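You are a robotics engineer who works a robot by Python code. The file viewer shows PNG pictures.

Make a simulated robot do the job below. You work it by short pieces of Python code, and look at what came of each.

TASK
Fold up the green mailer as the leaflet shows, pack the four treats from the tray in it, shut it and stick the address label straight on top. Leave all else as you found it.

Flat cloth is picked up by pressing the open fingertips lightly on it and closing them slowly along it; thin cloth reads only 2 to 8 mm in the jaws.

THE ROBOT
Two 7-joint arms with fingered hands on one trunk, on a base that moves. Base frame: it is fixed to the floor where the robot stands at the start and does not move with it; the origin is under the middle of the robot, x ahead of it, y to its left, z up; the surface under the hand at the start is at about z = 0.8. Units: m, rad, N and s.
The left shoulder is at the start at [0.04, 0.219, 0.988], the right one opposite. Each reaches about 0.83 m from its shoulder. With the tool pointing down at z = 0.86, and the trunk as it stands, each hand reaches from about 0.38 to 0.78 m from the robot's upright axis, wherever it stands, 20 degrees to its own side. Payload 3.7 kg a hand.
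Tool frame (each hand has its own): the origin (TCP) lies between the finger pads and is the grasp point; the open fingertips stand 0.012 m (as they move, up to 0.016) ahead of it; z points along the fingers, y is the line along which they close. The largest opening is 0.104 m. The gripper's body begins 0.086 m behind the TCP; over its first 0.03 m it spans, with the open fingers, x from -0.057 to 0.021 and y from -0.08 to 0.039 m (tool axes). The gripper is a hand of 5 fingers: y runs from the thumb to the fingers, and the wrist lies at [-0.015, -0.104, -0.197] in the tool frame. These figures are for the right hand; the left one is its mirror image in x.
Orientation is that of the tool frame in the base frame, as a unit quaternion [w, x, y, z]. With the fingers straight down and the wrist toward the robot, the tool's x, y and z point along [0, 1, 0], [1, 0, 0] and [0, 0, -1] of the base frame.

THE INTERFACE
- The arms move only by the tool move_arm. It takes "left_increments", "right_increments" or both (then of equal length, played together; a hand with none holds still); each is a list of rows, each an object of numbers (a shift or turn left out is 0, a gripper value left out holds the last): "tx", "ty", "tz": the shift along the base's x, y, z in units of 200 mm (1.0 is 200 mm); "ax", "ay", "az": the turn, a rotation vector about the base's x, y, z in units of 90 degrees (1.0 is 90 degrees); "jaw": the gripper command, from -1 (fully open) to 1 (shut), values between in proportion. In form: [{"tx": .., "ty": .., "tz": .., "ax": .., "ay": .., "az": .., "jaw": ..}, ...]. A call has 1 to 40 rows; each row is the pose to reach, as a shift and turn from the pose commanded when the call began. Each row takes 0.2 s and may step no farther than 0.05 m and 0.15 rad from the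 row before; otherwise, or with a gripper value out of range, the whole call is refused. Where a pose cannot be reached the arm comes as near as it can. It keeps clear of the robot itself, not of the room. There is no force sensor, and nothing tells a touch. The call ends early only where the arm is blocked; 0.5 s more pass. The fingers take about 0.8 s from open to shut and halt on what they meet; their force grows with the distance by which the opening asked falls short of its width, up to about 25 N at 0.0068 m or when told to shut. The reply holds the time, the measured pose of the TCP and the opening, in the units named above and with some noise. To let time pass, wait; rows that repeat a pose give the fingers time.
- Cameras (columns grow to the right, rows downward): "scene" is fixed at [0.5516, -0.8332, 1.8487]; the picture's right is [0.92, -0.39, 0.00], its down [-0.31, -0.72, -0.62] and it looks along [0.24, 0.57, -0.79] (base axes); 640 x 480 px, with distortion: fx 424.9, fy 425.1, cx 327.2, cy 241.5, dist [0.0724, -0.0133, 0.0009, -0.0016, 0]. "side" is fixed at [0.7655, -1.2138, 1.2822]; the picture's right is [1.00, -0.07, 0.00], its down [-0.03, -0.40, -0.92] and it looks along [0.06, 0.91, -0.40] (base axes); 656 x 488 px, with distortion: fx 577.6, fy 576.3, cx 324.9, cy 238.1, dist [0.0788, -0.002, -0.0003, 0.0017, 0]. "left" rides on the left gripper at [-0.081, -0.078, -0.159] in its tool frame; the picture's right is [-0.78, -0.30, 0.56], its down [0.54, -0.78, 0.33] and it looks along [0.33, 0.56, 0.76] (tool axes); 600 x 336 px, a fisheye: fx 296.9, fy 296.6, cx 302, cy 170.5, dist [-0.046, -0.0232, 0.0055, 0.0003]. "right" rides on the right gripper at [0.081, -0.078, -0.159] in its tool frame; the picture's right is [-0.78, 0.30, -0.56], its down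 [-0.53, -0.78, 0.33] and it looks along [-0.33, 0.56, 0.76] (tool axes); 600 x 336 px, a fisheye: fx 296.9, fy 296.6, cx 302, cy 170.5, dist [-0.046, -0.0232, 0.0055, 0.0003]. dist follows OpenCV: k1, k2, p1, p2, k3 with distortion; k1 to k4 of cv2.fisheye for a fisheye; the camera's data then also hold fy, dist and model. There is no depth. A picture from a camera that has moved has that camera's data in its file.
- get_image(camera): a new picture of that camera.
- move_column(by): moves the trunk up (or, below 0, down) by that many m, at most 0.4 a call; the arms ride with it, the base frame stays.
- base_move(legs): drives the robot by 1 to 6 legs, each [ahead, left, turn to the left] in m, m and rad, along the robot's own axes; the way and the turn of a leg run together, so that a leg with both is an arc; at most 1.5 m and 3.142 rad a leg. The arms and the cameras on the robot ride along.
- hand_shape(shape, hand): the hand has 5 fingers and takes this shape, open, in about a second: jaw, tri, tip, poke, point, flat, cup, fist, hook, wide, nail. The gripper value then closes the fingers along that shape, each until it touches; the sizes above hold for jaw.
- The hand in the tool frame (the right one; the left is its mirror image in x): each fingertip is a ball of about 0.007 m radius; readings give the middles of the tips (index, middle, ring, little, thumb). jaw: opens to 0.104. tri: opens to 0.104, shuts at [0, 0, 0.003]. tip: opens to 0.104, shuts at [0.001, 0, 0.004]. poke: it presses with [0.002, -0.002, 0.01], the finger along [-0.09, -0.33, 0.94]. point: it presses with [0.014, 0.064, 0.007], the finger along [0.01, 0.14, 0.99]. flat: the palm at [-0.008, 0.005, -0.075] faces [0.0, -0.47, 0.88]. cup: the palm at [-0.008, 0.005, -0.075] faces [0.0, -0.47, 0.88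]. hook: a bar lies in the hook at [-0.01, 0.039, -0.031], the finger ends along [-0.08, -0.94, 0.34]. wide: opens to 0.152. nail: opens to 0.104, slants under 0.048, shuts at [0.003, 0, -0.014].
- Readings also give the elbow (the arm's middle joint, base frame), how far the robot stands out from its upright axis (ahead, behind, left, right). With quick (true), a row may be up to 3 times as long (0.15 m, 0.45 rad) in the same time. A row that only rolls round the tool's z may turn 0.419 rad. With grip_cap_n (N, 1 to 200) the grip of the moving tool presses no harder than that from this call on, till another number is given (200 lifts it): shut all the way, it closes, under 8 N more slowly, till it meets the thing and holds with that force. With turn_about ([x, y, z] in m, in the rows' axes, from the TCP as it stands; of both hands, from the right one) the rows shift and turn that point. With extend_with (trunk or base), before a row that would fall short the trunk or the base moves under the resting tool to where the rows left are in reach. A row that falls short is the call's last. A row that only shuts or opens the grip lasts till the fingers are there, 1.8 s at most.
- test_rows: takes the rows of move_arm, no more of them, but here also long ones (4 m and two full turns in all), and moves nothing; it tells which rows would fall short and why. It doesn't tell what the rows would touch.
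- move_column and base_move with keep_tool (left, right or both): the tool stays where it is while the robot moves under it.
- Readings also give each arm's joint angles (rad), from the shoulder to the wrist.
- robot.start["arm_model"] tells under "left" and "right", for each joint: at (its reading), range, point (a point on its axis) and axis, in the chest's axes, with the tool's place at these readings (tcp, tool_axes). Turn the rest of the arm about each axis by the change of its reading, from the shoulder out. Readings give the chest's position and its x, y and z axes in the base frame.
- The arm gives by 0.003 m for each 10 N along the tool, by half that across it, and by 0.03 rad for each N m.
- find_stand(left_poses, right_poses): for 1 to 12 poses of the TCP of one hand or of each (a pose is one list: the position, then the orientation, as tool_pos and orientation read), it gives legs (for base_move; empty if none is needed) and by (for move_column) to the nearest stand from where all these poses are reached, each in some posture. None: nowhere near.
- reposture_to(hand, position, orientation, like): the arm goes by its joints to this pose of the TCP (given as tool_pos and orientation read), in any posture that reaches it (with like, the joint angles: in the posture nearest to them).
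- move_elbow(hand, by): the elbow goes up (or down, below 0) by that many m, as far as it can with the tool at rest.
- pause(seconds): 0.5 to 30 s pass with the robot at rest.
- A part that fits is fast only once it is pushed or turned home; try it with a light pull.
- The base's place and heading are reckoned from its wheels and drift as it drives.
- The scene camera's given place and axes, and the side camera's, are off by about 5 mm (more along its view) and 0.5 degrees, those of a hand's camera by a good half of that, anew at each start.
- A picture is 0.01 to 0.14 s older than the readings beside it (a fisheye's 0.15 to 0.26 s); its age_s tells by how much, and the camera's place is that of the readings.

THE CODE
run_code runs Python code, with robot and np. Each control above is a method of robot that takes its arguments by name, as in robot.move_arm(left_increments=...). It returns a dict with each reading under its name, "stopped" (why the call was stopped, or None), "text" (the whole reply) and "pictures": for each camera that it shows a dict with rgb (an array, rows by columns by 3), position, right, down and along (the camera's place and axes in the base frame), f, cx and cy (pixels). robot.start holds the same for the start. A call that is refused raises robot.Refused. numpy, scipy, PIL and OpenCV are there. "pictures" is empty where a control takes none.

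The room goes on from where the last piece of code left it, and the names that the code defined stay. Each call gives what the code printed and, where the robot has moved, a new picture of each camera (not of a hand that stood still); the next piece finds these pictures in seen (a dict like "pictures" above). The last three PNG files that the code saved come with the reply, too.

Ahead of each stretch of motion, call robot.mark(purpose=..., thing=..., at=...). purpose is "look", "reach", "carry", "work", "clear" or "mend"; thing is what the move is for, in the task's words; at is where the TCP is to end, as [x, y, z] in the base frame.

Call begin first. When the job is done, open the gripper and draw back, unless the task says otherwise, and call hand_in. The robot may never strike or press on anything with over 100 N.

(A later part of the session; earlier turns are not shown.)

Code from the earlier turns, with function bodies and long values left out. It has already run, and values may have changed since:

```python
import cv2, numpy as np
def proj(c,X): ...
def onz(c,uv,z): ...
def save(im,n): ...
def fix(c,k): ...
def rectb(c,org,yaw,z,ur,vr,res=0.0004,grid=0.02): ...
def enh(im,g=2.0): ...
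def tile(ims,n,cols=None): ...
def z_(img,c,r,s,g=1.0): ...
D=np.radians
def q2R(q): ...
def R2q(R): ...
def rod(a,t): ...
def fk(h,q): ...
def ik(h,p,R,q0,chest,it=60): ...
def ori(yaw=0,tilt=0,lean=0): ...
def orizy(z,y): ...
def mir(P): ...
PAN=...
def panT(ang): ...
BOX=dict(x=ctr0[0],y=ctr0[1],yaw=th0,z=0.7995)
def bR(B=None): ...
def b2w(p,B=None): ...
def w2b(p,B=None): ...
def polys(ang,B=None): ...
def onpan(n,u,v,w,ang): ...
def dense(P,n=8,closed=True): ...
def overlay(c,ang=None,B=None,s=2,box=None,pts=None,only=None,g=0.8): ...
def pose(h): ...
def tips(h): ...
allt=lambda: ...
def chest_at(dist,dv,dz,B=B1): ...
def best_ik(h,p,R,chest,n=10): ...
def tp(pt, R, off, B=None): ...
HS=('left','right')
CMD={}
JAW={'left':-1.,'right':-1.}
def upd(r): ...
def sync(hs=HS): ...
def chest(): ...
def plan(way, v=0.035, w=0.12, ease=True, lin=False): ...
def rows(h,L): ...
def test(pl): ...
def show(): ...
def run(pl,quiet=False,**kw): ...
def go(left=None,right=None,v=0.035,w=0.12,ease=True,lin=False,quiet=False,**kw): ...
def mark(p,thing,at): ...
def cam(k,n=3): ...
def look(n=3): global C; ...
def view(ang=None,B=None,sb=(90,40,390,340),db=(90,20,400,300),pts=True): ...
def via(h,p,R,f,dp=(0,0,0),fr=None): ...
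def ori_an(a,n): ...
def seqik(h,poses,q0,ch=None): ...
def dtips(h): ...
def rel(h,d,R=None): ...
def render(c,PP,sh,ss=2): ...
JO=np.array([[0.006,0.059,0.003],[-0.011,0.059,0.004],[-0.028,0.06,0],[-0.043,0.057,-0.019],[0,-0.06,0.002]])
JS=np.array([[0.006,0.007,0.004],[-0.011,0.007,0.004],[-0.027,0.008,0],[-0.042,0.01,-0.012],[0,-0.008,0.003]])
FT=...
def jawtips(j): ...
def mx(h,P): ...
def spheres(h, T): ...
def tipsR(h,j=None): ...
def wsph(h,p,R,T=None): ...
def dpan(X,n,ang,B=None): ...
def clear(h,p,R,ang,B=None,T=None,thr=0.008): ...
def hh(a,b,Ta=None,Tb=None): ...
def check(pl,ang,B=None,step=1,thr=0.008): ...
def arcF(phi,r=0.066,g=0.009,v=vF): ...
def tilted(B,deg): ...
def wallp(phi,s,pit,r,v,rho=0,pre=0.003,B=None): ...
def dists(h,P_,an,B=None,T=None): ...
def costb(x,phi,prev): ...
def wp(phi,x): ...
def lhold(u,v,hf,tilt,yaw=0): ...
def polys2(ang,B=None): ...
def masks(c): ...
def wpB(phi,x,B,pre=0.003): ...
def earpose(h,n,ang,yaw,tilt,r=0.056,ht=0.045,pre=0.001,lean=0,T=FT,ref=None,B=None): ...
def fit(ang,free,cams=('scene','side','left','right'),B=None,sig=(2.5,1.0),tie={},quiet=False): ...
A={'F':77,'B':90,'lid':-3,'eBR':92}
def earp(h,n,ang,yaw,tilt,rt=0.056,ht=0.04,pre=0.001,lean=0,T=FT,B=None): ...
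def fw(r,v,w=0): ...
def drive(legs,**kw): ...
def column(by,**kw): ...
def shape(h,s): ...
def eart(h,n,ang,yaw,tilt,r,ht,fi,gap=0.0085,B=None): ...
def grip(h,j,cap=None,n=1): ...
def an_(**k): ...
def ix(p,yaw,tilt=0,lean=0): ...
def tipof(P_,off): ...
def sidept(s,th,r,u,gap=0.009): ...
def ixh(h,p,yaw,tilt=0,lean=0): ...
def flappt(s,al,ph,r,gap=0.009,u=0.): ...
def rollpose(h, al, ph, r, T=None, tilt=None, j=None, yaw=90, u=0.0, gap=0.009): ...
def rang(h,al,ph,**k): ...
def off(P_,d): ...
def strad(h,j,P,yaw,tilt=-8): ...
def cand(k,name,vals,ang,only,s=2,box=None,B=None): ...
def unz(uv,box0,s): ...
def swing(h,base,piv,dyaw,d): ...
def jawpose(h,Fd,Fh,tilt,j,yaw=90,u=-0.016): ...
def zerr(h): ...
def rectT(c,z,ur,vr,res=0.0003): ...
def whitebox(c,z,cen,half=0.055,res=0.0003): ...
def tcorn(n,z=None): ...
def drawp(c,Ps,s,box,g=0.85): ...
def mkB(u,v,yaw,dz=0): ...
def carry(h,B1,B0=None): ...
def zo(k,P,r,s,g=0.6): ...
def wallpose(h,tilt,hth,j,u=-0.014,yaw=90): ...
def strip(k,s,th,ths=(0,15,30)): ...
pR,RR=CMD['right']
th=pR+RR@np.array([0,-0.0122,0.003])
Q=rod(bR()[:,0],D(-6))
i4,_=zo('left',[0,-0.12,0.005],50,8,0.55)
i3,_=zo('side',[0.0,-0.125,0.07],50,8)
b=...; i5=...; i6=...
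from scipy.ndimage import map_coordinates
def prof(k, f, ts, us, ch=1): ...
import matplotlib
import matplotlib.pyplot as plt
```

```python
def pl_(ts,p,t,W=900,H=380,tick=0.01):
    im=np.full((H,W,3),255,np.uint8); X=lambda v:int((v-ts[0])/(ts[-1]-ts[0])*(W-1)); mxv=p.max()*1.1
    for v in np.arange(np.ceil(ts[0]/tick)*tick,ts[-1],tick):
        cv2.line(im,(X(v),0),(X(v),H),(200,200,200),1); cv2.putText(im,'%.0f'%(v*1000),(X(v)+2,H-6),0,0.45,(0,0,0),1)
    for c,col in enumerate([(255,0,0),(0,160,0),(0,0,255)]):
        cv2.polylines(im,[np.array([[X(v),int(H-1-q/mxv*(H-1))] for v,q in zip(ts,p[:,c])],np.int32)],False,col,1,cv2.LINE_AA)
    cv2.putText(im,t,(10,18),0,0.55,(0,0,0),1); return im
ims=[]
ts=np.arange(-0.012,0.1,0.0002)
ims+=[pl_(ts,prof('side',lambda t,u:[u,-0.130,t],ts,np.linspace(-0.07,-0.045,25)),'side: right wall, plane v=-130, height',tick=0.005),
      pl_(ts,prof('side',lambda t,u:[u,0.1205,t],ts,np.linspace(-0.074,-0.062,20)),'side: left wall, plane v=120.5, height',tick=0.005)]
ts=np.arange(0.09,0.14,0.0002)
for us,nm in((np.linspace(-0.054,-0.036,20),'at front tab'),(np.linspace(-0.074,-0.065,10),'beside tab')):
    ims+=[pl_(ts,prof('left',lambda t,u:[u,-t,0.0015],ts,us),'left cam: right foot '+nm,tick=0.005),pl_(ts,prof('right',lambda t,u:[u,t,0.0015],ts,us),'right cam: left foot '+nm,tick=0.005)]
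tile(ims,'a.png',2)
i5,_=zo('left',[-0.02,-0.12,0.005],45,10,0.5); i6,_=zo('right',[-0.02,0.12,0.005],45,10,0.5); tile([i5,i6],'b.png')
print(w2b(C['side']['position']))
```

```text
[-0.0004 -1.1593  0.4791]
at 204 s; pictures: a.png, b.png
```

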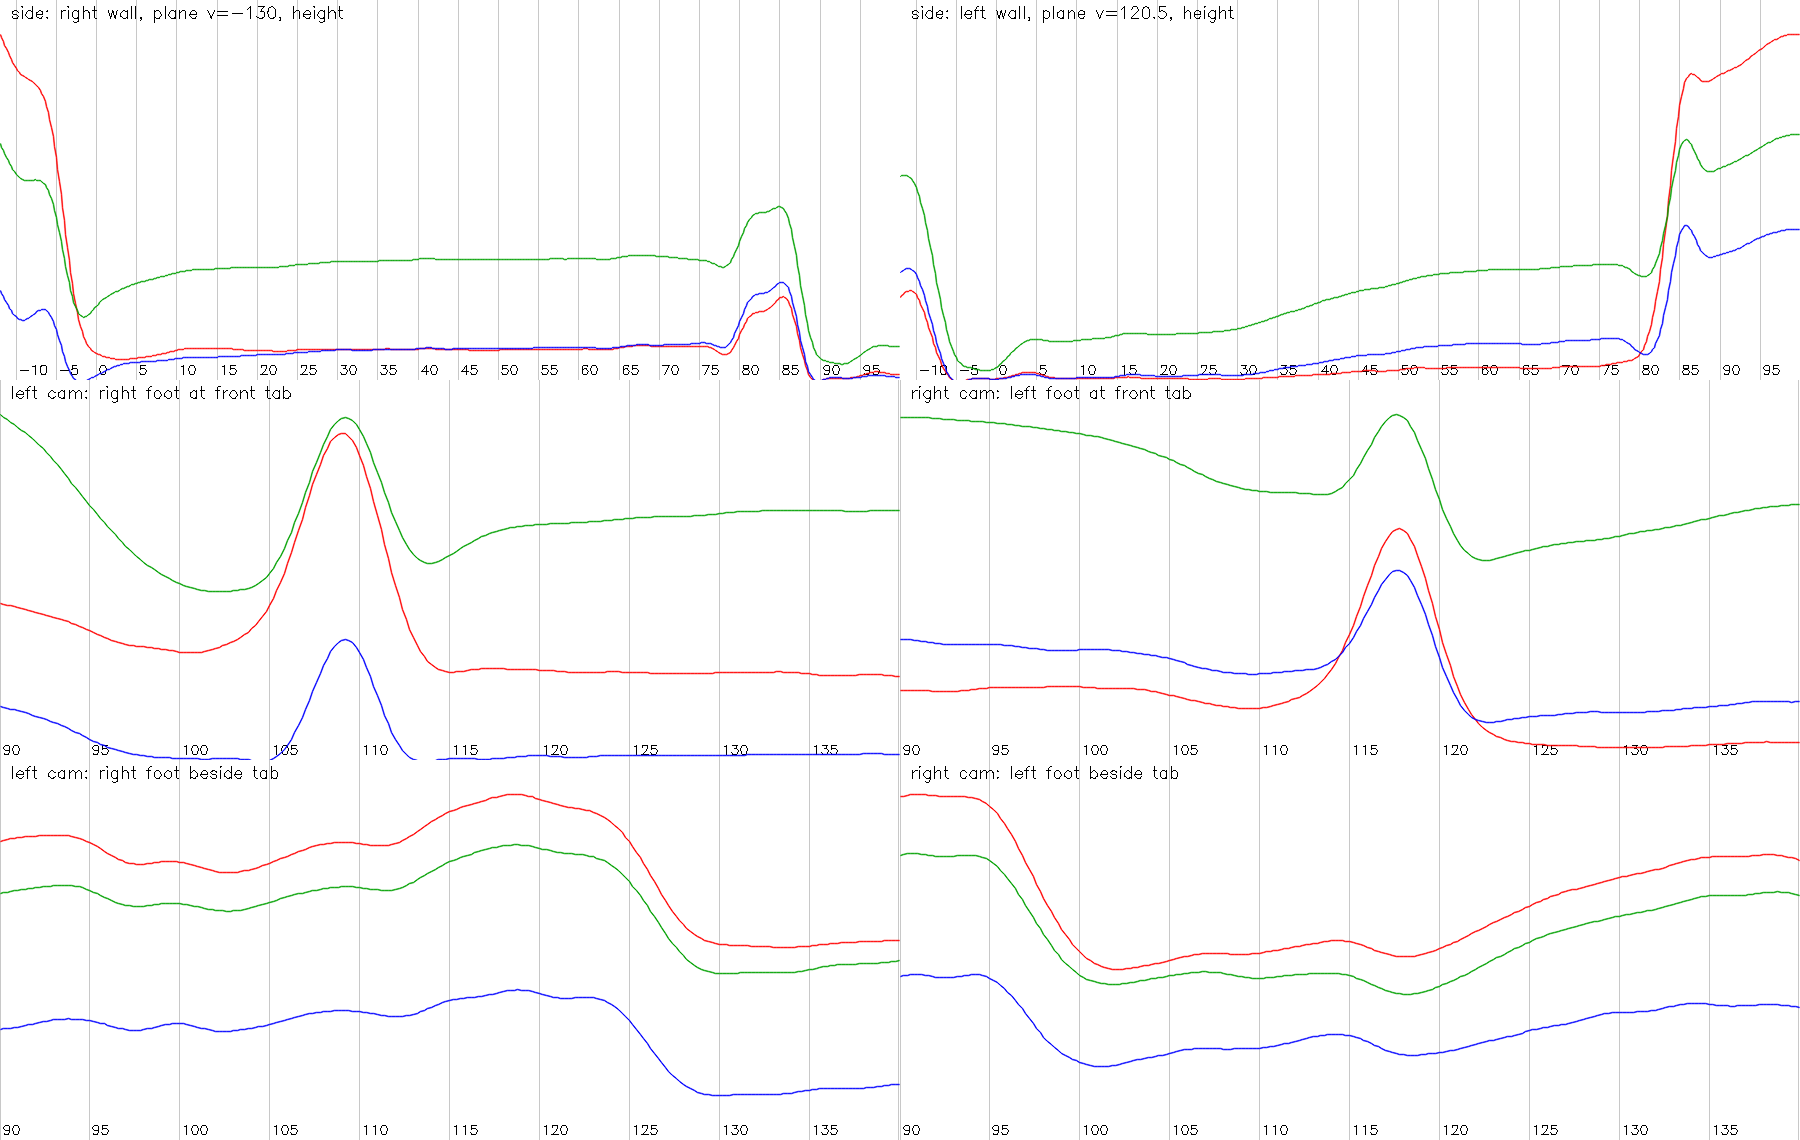

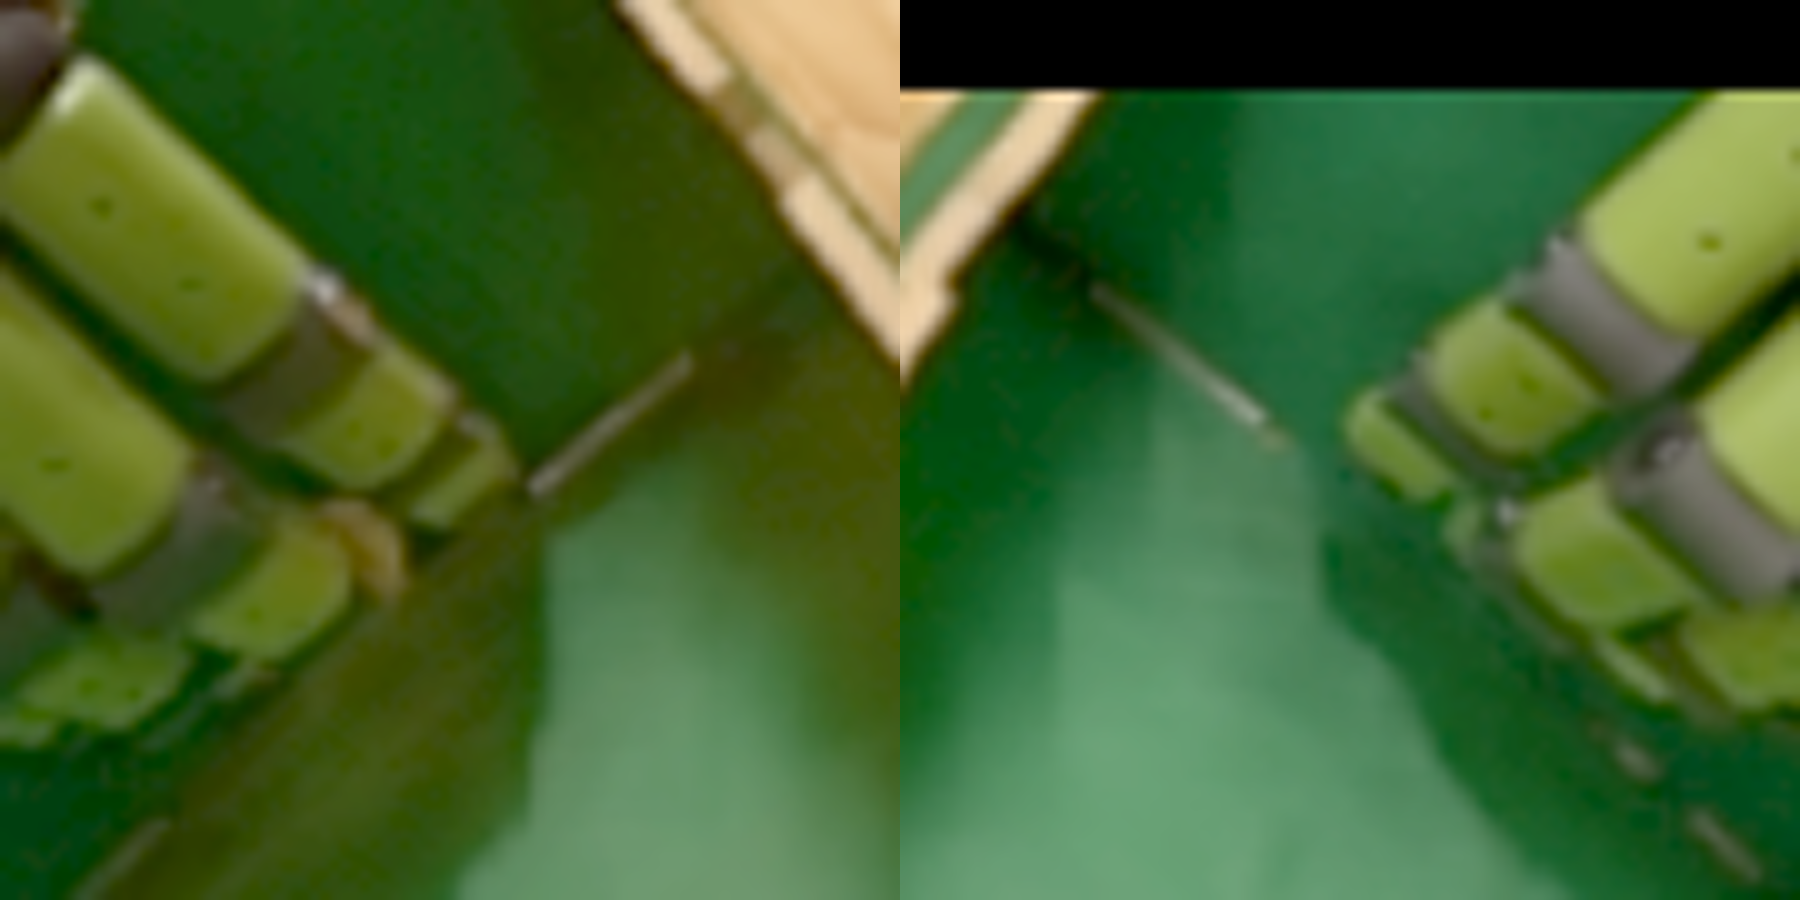

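```python
import inspect
look(2)
for k in ['scene','side','left','right']:
    print(k, C[k]['rgb'].shape)
show()
tile([C['scene']['rgb'],C['side']['rgb'],C['left']['rgb'],C['right']['rgb']],'a.png',2)
```

```text
scene (480, 640, 3)
side (488, 656, 3)
left (336, 600, 3)
right (336, 600, 3)
<lambda> ()
left box [-16.5828 125.3003  30.1   ] err mm [ 0.3063 -1.3602 -0.2574] rot [-0.12  0.15 -0.17] gap 0.034 q [ 1.05  0.25 -0.87  0.97  1.37 -1.41 -1.11] elbowT [-0.297  0.135  0.215]
right box [ -18.6206 -122.2145   27.4   ] err mm [-0.4799 -0.7375 -0.1546] rot [ 0.04  0.03 -0.05] gap 0.0375 q [ 1.65  0.48 -2.23  1.04 -0.6   0.94  1.72] elbowT [-0.29  -0.502  0.369]
t 204.4 chest [0.0173, -0.0893, 1.1609]
at 204 s; pictures: a.png
```

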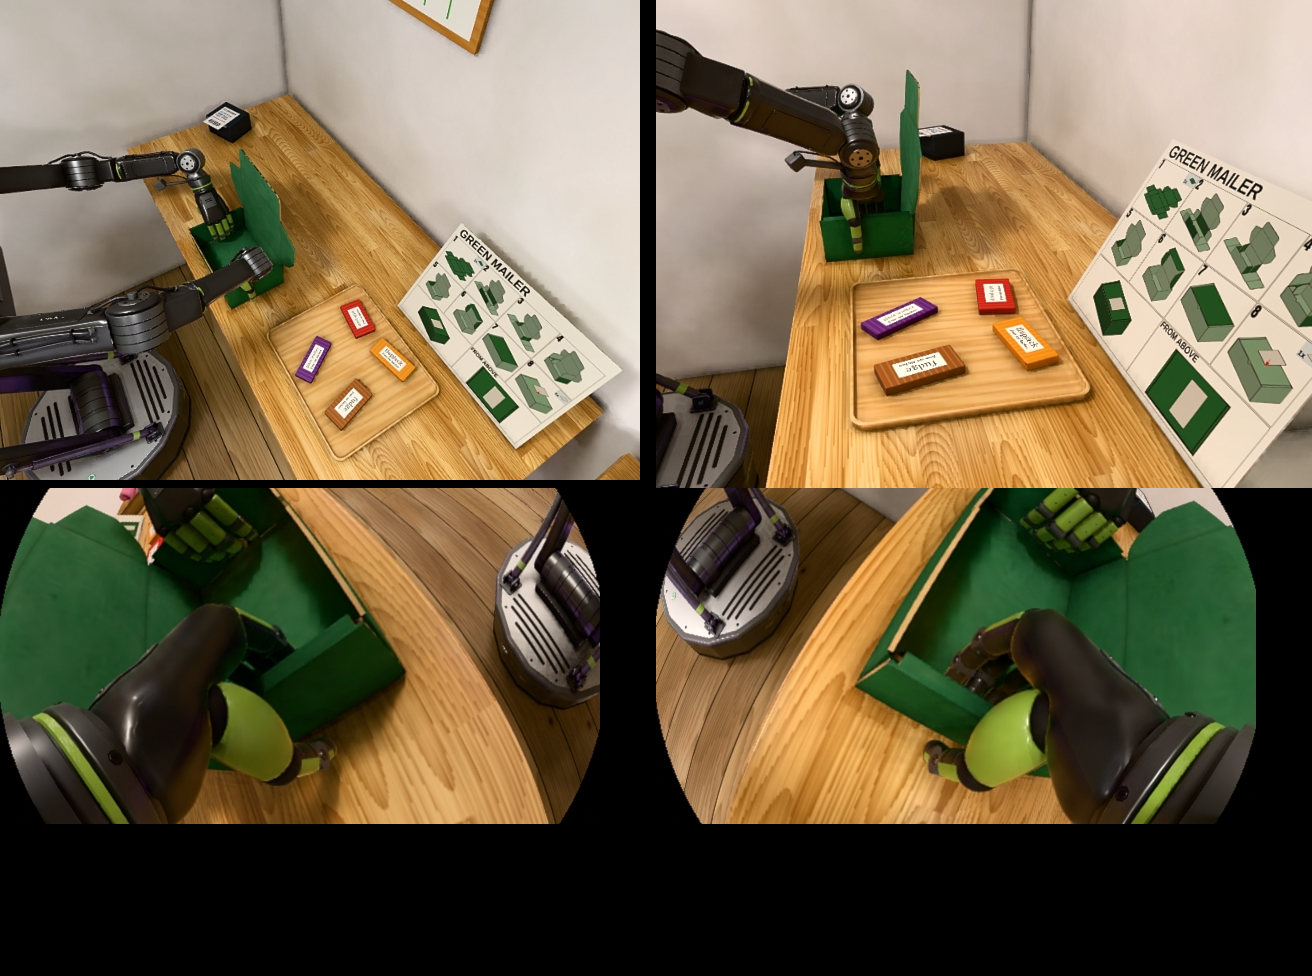

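```python
print(A)
print(PAN)
print(JO,JS,FT)
a=z_(C['left']['rgb'],(230,70),80,5,0.6); b=z_(C['right']['rgb'],(370,70),80,5,0.6)
tile([a,b],'a.png',2)
```

```text
{'F': 89, 'B': 84.99851306344948, 'lid': -0.1, 'eBR': 90, 'eFR': 90, 'eBL': 90, 'eFL': 90, 'oL': 90, 'oR': 90, 'sR': 90, 'iR': 90, 'sL': 90, 'iL': 90}
{'base': (None, None, None, [(-81, -128.5), (81, -128.5), (81, 128.5), (-81, 128.5)]), 'F': ('base', (-81, 0), (0, 1), [(-81, -125.5), (-81, 125.5), (-164, 125.5), (-164, -125.5)]), 'B': ('base', (81, 0), (0, -1), [(81, -125.5), (81, 125.5), (165, 125.5), (165, -125.5)]), 'lid': ('B', (165, 0), (0, -1), [(165, -116.5), (165, 116.5), (325, 116.5), (325, -116.5)]), 'tuck': ('lid', (325, 0), (0, -1), [(325, -111), (325, 111), (388, 111), (397, 107), (401, 98), (401, -98), (397, -107), (388, -111)]), 'eBL': ('B', (0, 125.5), (1, 0), [(85, 125.5), (162.5, 125.5), (159, 177), (147, 202), (88, 202), (85, 199)]), 'eFL': ('F', (0, 125.5), (1, 0), [(-85, 125.5), (-162.5, 125.5), (-159, 177), (-147, 202), (-88, 202), (-85, 199)]), 'wL': ('lid', (0, 116.5), (1, 0), [(168, 116.5), (318, 116.5), (293, 190), (236, 190), (205, 170), (185, 153), (172, 135)]), 'oL': ('base', (0, 128.5), (1, 0), [(-82, 128.5), (82, 128.5), (82, 212), (-82, 212)]), 'sL': ('oL', (0, 212), (1, 0), [(-78, 212), (78, 212), (78, 218.5), (-78, 218.5)]), 'iL': ('sL', (0, 218.5), (1, 0), [(-78, 218.5), (78, 218.5), (75.5, 299), (-75.5, 299)]), 'eBR': ('B', (0, -125.5), (-1, 0), [(85, -125.5), (162.5, -125.5), (159, -177), (147, -202), (88, -202), (85, -199)]), 'eFR': ('F', (0, -125.5), (-1, 0), [(-85, -125.5), (-162.5, -125.5), (-159, -177), (-147, -202), (-88, -202), (-85, -199)]), 'wR': ('lid', (0, -116.5), (-1, 0), [(168, -116.5), (318, -116.5), (293, -190), (236, -190), (205, -170), (185, -153), (172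, -135)]), 'oR': ('base', (0, -128.5), (-1, 0), [(-82, -128.5), (82, -128.5), (82, -212), (-82, -212)]), 'sR': ('oR', (0, -212), (-1, 0), [(-78, -212), (78, -212), (78, -218.5), (-78, -218.5)]), 'iR': ('sR', (0, -218.5), (-1, 0), [(-78, -218.5), (78, -218.5), (75.5, -299), (-75.5, -299)])}
[[ 0.006  0.059  0.003]
 [-0.011  0.059  0.004]
 [-0.028  0.06   0.   ]
 [-0.043  0.057 -0.019]
 [ 0.    -0.06   0.002]] [[ 0.006  0.007  0.004]
 [-0.011  0.007  0.004]
 [-0.027  0.008  0.   ]
 [-0.042  0.01  -0.012]
 [ 0.    -0.008  0.003]] [[ 0.011   0.0957 -0.0226]
 [-0.0114  0.1063 -0.0187]
 [-0.0323  0.0981 -0.0238]
 [-0.0554  0.0754 -0.0361]
 [ 0.0396  0.0558 -0.0471]]
at 204 s; pictures: a.png
```

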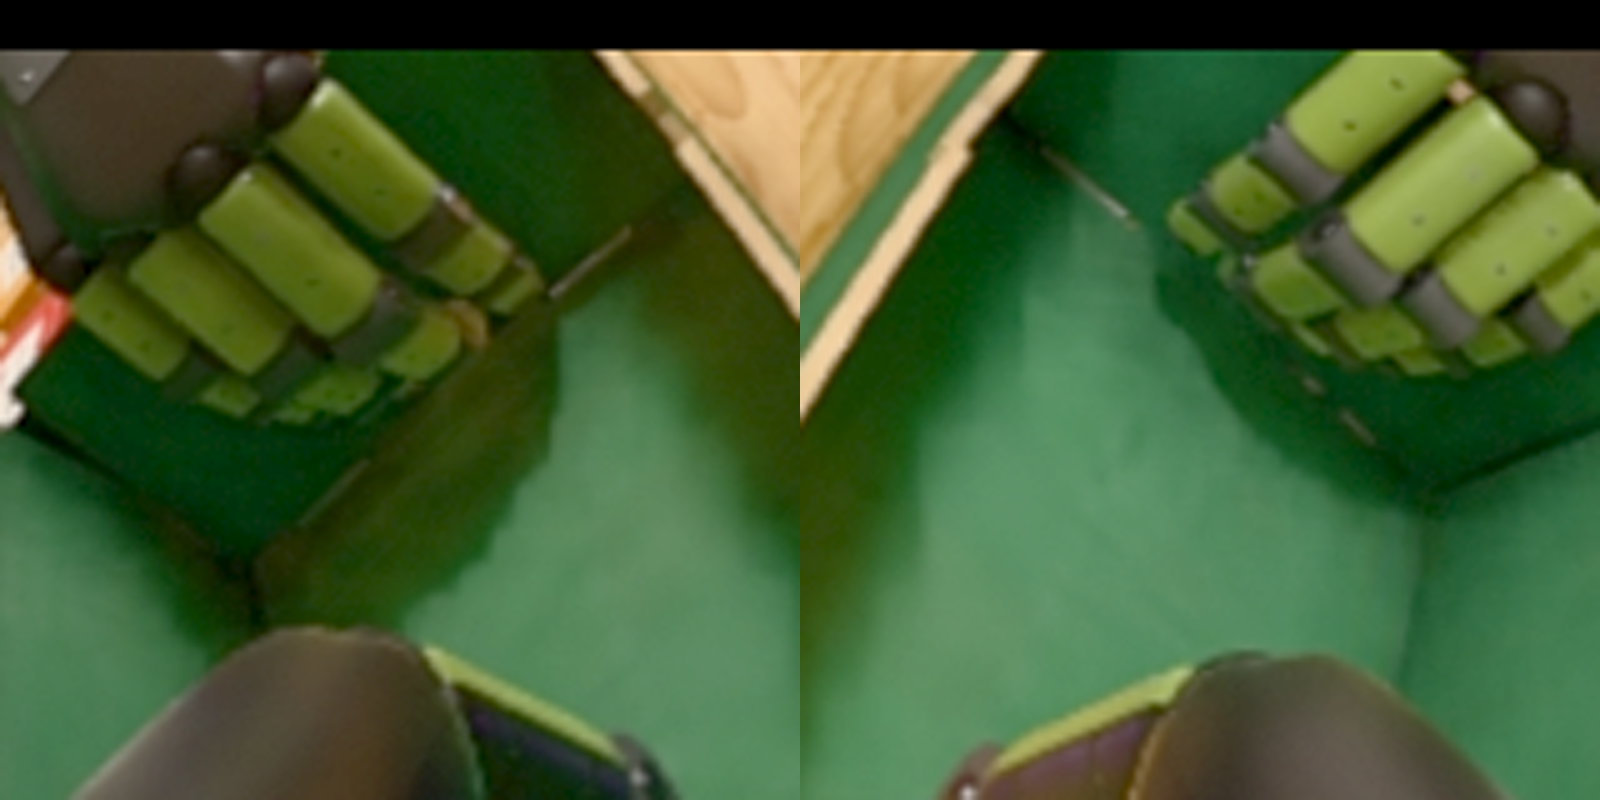

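```python
look(6)
a=z_(C['left']['rgb'],(350,155),60,7,0.6); b=z_(C['right']['rgb'],(250,185),60,7,0.6)
tile([a[:,::-1],b],'a.png',2)
a=z_(C['side']['rgb'],(212,215),56,10,0.55)
save(a,'b.png')
```

```text
at 204 s; pictures: a.png, b.png
```

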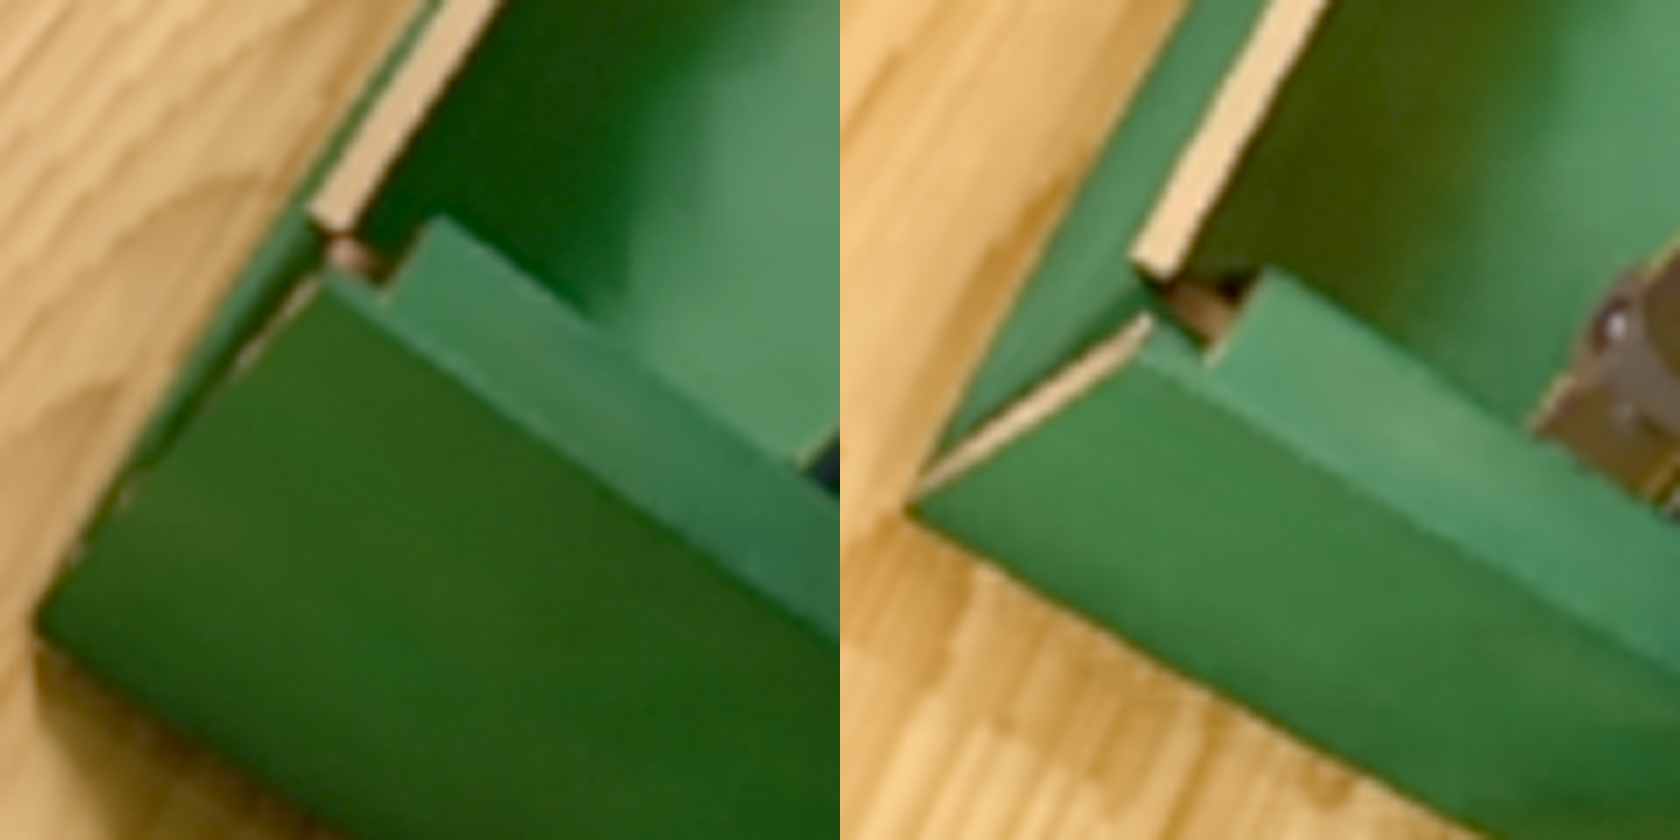

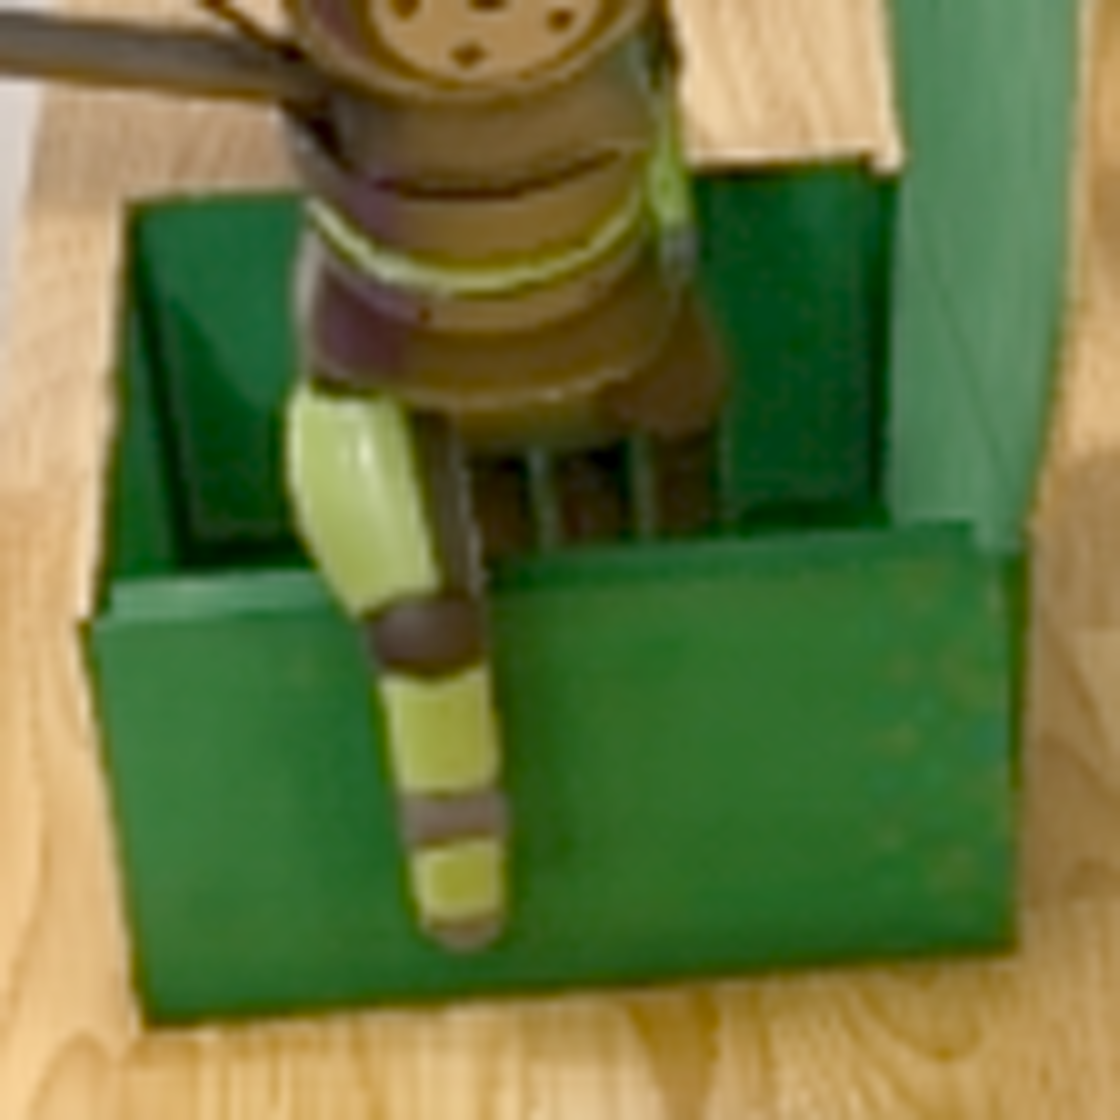

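```python
def rayb(k,px):
    c=C[k]; X=onz(c,np.array(px,float),0.5); d=w2b(X)-w2b(c['position']); return w2b(c['position']),d/np.linalg.norm(d)
def pxl(x,y): return (350-60+(839-x+0.5)/7-0.5,155-60+(y+0.5)/7-0.5)
def pxr(x,y): return (250-60+(x-840+0.5)/7-0.5,185-60+(y+0.5)/7-0.5)
for k,f,L in (('left',pxl,{'outer':[(325,283),(835,648)],'inner':[(440,215),(790,462)],'foot':[(35,625),(385,838)],'sfront':[(385,298),(440,215)],'Ftop':[(310,212),(345,232)]}),('right',pxr,{'outer':[(1140,352),(1675,685)],'inner':[(1270,265),(1675,520)],'foot':[(905,512),(1480,835)],'sfront':[(1207,360),(1270,265)],'Ftop':[(1132,258),(1172,280)]})):
    print(k,'cam',w2b(C[k]['position'])*1000)
    for n,ps in L.items():
        for p in ps:
            o,d=rayb(k,f(*p)); hh_=-0.0015 if n=='foot' else 0.084
            X=o+d*(hh_-o[2])/d[2]
            print('  ',n,(X*1000).round(1),'ang from vertical in vh',np.degrees(np.arctan2(d[1],-d[2])).round(2))
```

```text
left cam [-94.0381 196.9271 192.0851]
   outer [-82.2 128.4  84. ] ang from vertical in vh -32.37
   outer [-41.  129.4  84. ] ang from vertical in vh -31.98
   inner [-78.1 119.2  84. ] ang from vertical in vh -35.72
   inner [-49.1 119.2  84. ] ang from vertical in vh -35.73
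   foot [-80.9 126.1  -1.5] ang from vertical in vh -20.11
   foot [-39.  125.5  -1.5] ang from vertical in vh -20.24
   sfront [-78.5 126.8  84. ] ang from vertical in vh -32.97
   sfront [-78.1 119.2  84. ] ang from vertical in vh -35.72
   Ftop [-85.4 124.7  84. ] ang from vertical in vh -33.74
   Ftop [-82.8 124.5  84. ] ang from vertical in vh -33.84
right cam [ -98.6342 -171.5247  198.5149]
   outer [ -79.9 -132.3   84. ] ang from vertical in vh 18.9
   outer [ -39.2 -132.5   84. ] ang from vertical in vh 18.84
   inner [ -75.5 -123.1   84. ] ang from vertical in vh 22.91
   inner [ -43.9 -122.7   84. ] ang from vertical in vh 23.11
   foot [ -79.  -130.3   -1.5] ang from vertical in vh 11.65
   foot [  -9.4 -129.3   -1.5] ang from vertical in vh 11.91
   sfront [ -76.1 -130.5   84. ] ang from vertical in vh 19.72
   sfront [ -75.5 -123.1   84. ] ang from vertical in vh 22.91
   Ftop [ -83.1 -127.6   84. ] ang from vertical in vh 20.97
   Ftop [ -80.3 -127.4   84. ] ang from vertical in vh 21.07
at 204 s; pictures: none, as the robot has not moved
```

```python
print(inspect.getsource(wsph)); 
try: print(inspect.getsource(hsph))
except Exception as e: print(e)
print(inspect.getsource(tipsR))
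for tilt in (0,10,17,22,28,35):
    for hth in (0.012,0.016,0.020,0.025):
        p,R,j=wallpose('right',tilt,hth,0.8,u=-0.018)
        # strip inner edge in tool frame
        E=R.T@(b2w([0,-0.1215,0.088])-p)
        palm=np.dot(E-np.array([-0.008,0.005,-0.075]),[0,-0.47,0.88])
        T=(R@jawtips(0.8).T).T+p
        print(tilt,hth,'edge in tool yz',(E[1:]*1000).round(0),'palm clr %.1f'%(palm*1000),'tips h',(w2b(T)[:,2]*1000).round(0),'v',(w2b(T)[:,1]*1000).round(0))
print(robot.start['text'][:3000])
```

```text
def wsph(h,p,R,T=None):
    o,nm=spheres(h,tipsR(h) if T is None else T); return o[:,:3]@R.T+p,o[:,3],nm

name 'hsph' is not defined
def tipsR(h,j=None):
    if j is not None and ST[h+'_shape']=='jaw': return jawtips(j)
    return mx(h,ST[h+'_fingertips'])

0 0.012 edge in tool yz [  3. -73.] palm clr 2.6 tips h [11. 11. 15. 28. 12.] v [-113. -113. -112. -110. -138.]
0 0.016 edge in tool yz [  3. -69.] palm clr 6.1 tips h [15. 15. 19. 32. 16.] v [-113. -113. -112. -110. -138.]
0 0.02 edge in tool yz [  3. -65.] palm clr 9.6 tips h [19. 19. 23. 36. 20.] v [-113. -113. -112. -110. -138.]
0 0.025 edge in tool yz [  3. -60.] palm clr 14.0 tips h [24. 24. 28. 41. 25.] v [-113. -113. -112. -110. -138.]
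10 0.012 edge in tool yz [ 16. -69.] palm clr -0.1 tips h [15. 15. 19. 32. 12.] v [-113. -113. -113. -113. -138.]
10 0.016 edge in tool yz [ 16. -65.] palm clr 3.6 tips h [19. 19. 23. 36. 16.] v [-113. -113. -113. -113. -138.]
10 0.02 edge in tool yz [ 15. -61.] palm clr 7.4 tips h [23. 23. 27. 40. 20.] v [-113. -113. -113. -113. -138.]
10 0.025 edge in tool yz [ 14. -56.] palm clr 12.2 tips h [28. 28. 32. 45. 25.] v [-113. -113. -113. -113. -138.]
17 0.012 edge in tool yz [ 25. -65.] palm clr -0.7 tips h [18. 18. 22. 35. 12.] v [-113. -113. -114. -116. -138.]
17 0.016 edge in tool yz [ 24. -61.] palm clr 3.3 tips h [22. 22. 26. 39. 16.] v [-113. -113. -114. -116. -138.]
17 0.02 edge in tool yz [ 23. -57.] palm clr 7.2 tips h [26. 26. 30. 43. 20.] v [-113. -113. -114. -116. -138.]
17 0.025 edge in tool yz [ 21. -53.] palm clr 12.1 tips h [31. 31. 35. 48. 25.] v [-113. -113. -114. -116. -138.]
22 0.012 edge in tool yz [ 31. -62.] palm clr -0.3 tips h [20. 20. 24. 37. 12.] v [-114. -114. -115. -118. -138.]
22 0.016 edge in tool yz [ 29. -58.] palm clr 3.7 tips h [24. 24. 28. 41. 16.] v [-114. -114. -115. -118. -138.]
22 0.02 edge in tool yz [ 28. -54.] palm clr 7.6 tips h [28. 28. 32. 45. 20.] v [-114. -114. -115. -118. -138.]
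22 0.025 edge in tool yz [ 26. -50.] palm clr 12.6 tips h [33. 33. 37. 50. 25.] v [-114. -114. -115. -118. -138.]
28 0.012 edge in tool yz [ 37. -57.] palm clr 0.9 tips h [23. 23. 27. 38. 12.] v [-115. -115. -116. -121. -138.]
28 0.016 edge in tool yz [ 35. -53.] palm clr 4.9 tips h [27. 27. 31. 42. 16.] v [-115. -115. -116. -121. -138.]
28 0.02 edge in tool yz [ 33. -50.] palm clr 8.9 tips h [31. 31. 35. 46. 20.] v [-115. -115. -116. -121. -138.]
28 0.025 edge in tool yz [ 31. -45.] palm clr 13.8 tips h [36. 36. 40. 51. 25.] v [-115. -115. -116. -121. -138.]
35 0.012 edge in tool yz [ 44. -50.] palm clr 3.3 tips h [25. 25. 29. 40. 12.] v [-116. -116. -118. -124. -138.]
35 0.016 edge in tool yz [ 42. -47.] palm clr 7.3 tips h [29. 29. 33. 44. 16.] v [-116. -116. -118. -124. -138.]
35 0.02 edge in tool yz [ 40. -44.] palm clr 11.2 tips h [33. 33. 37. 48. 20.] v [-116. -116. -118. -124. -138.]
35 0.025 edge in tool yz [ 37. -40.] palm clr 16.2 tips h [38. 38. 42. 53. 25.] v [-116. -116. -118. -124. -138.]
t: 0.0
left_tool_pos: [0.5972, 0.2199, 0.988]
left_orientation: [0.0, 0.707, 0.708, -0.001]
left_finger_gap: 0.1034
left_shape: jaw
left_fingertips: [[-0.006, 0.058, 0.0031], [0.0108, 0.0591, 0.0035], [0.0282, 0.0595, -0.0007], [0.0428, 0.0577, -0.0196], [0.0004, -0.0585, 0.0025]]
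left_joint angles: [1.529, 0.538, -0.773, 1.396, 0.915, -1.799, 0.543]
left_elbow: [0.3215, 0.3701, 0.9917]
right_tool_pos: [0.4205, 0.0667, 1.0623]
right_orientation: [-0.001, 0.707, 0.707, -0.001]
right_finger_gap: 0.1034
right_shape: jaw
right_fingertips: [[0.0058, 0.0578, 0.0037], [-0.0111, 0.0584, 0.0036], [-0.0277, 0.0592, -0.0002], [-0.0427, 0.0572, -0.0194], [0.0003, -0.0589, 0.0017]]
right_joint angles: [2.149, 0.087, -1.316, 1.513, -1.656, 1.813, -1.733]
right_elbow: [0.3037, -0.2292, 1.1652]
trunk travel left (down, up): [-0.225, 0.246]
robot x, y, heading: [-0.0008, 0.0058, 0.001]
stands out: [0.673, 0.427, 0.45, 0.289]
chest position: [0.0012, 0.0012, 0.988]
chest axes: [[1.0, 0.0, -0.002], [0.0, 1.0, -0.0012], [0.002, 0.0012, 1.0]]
at 204 s; pictures: none, as the robot has not moved
```

```python
o,nm=spheres('right',jawtips(0.8))
for x,n in zip(o,nm):
    if x[2]>-0.13: print(n,(x*1000).round(0),end='; ')
print()
for tilt in (10,17,22,28,35,42):
    for hth in (0.010,0.014,0.018,0.025):
        p,R,j=wallpose('right',tilt,hth,0.8,u=-0.018)
        X,r,nm=wsph('right',p,R,jawtips(0.8)); Q=w2b(X)
        d=np.hypot(Q[:,1]+0.1215,Q[:,2]-0.087)-r; i=np.argsort(d)[:2]
        print(tilt,hth,[(nm[k],round(d[k]*1000,1),round(np.degrees(np.arctan2(Q[k,1]+0.1215,Q[k,2]-0.087)))) for k in i])
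```

```text
f0 [  8.  26. -72.  10.]; f0 [  8.  28. -62.  10.]; f0 [  8.  30. -53.  10.]; f0 [  7.  32. -43.   9.]; f0 [  7.  34. -34.   9.]; f0 [  7.  34. -34.   9.]; f0 [  7.  30. -26.   9.]; f0 [  7.  27. -19.   8.]; f0 [  6.  24. -11.   8.]; f0 [  6.  24. -11.   8.]; f0 [ 6. 18. -4.  8.]; f0 [ 6. 12.  4.  8.]; palm [   2.  -52. -116.   17.]; palm [   3.  -40. -110.   16.]; palm [   4.  -28. -103.   16.]; palm [  5. -16. -96.  16.]; palm [  6.  -4. -90.  15.]; palm [  7.   8. -84.  14.]; palm [  8.  20. -77.  14.]; f1 [-11.  32. -73.  10.]; f1 [-11.  34. -63.  10.]; f1 [-11.  36. -53.  10.]; f1 [-11.  38. -42.   9.]; f1 [-11.  41. -32.   9.]; f1 [-11.  41. -32.   9.]; f1 [-11.  36. -25.   9.]; f1 [-11.  32. -17.   8.]; f1 [-11.  28. -10.   8.]; f1 [-11.  28. -10.   8.]; f1 [-11.  20.  -3.   8.]; f1 [-11.  12.   4.   8.]; palm [ -12.  -52. -116.   17.]; palm [ -12.  -39. -110.   16.]; palm [ -12.  -26. -103.   16.]; palm [-12. -13. -97.  16.]; palm [-11.  -0. -91.  15.]; palm [-11.  13. -84.  14.]; palm [-11.  26. -78.  14.]; f2 [-28.  28. -75.  10.]; f2 [-28.  30. -65.  10.]; f2 [-28.  33. -56.  10.]; f2 [-28.  35. -46.   9.]; f2 [-28.  37. -37.   9.]; f2 [-28.  37. -37.   9.]; f2 [-27.  34. -29.   9.]; f2 [-27.  30. -22.   8.]; f2 [-27.  27. -14.   8.]; f2 [-27.  27. -14.   8.]; f2 [-27.  20.  -7.   8.]; f2 [-27.  13.   0.   8.]; palm [ -25.  -52. -116.   17.]; palm [ -25.  -40. -110.   16.]; palm [ -26.  -27. -104.   16.]; palm [-26. -15. -98.  16.]; palm [-27.  -3. -92.  15.]; palm [-27.  10. -86.  14.]; palm [-28.  22. -80.  14.]; f3 [-44.  17. -79.  10.]; f3 [-44.  20. -71.  10.]; f3 [-44.  23. -63.  10.]; f3 [-43.  26. -55.   9.]; f3 [-43.  29. -47.   9.]; f3 [-43.  29. -47.   9.]; f3 [-43.  27. -41.   9.]; f3 [-43.  25. -34.   8.]; f3 [-43.  24. -27.   8.]; f3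 [-43.  24. -27.   8.]; f3 [-42.  19. -20.   8.]; f3 [-42.  15. -13.   8.]; palm [ -37.  -52. -116.   17.]; palm [ -38.  -42. -111.   16.]; palm [ -39.  -31. -105.   16.]; palm [ -40.  -20. -100.   16.]; palm [-42. -10. -95.  15.]; palm [-43.   0. -89.  14.]; palm [-44.  11. -84.  14.]; th [  8. -38. -92.  16.]; th [  7. -35. -81.  15.]; th [  6. -32. -71.  14.]; th [  5. -30. -60.  13.]; th [  4. -27. -49.  12.]; th [  4. -27. -49.  10.]; th [  4. -25. -42.  10.]; th [  3. -23. -34.   9.]; th [  3. -21. -27.   9.]; th [  2. -19. -19.   9.]; th [  1. -17. -12.   8.]; th [  1. -15.  -5.   8.]; th [  0. -13.   3.   8.]; 
10 0.01 [('palm', np.float64(-6.3), 17), ('f3', np.float64(-6.1), 65)]
10 0.014 [('f3', np.float64(-3.3), 31), ('palm', np.float64(-2.4), 12)]
10 0.018 [('f3', np.float64(-1.5), 73), ('f3', np.float64(0.4), 19)]
10 0.025 [('f3', np.float64(2.6), 40), ('f3', np.float64(2.9), 80)]
17 0.01 [('f3', np.float64(-5.9), -161), ('f0', np.float64(-5.2), 126)]
17 0.014 [('f3', np.float64(-8.2), -64), ('f0', np.float64(-5.8), 71)]
17 0.018 [('f3', np.float64(-4.8), -15), ('f3', np.float64(-4.7), 118)]
17 0.025 [('f3', np.float64(-2.9), 39), ('f0', np.float64(-0.4), 66)]
22 0.01 [('f2', np.float64(-6.9), -36), ('f0', np.float64(-6.6), -115)]
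22 0.014 [('f0', np.float64(-5.8), -47), ('f2', np.float64(-5.1), 113)]
22 0.018 [('f3', np.float64(-7.2), -109), ('f0', np.float64(-6.6), 121)]
22 0.025 [('f3', np.float64(-5.2), 88), ('f3', np.float64(-5.2), 88)]
28 0.01 [('f1', np.float64(-4.2), 166), ('f2', np.float64(-4.2), -139)]
28 0.014 [('f1', np.float64(-7.8), 133), ('f2', np.float64(-6.0), -91)]
28 0.018 [('f1', np.float64(-6.4), 23), ('f0', np.float64(-4.8), -89)]
28 0.025 [('f0', np.float64(-7.7), 109), ('f3', np.float64(-5.7), -57)]
35 0.01 [('f1', np.float64(-1.0), -115), ('f1', np.float64(1.5), -180)]
35 0.014 [('f1', np.float64(-2.5), -180), ('f1', np.float64(-1.8), -87)]
35 0.018 [('f1', np.float64(-6.5), -179), ('f2', np.float64(-4.0), -108)]
35 0.025 [('f2', np.float64(-6.3), 117), ('f2', np.float64(-6.3), 117)]
42 0.01 [('f1', np.float64(3.2), -139), ('f2', np.float64(6.4), -160)]
42 0.014 [('f1', np.float64(0.6), -123), ('f1', np.float64(2.5), 179)]
42 0.018 [('f1', np.float64(-1.5), 178), ('f1', np.float64(-1.5), 178)]
42 0.025 [('f1', np.float64(-8.5), 157), ('f1', np.float64(-8.5), 157)]
at 204 s; pictures: none, as the robot has not moved
```

```python
for h in ('left','right'): print(h,(w2b(tips(h))*1000).round(1))
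def foot(k,sgn,s=9,r=48):
    c=C[k]; im,o=zo(k,[0,sgn*0.115,0.003],r,s,0.5); im=np.ascontiguousarray(im)
    for vv,col in ((0.1205,(255,0,0)),(0.1105,(255,255,0)),(0.1005,(0,255,255))):
        for u in np.linspace(-0.078,0.078,14):
            q=(proj(c,b2w([u,sgn*vv,0.0015]))-o+0.5)*s-0.5; cv2.circle(im,tuple(q.round().astype(int).tolist()),2,col,-1)
    return im
tile([foot('left',-1,7,60),foot('right',1,7,60)],'a.png',2)
```

```text
left [[-23.  101.   24. ]
 [ -5.4  99.9  24.7]
 [ 10.1  99.1  27.7]
 [ 26.3  96.6  40.2]
 [-15.9 151.   28.1]]
right [[ -25.2  -98.4   19.8]
 [  -7.8  -98.9   19.6]
 [   9.5  -96.3   23.3]
 [  23.8  -93.3   35.1]
 [ -19.2 -148.1   28.6]]
at 204 s; pictures: a.png
```

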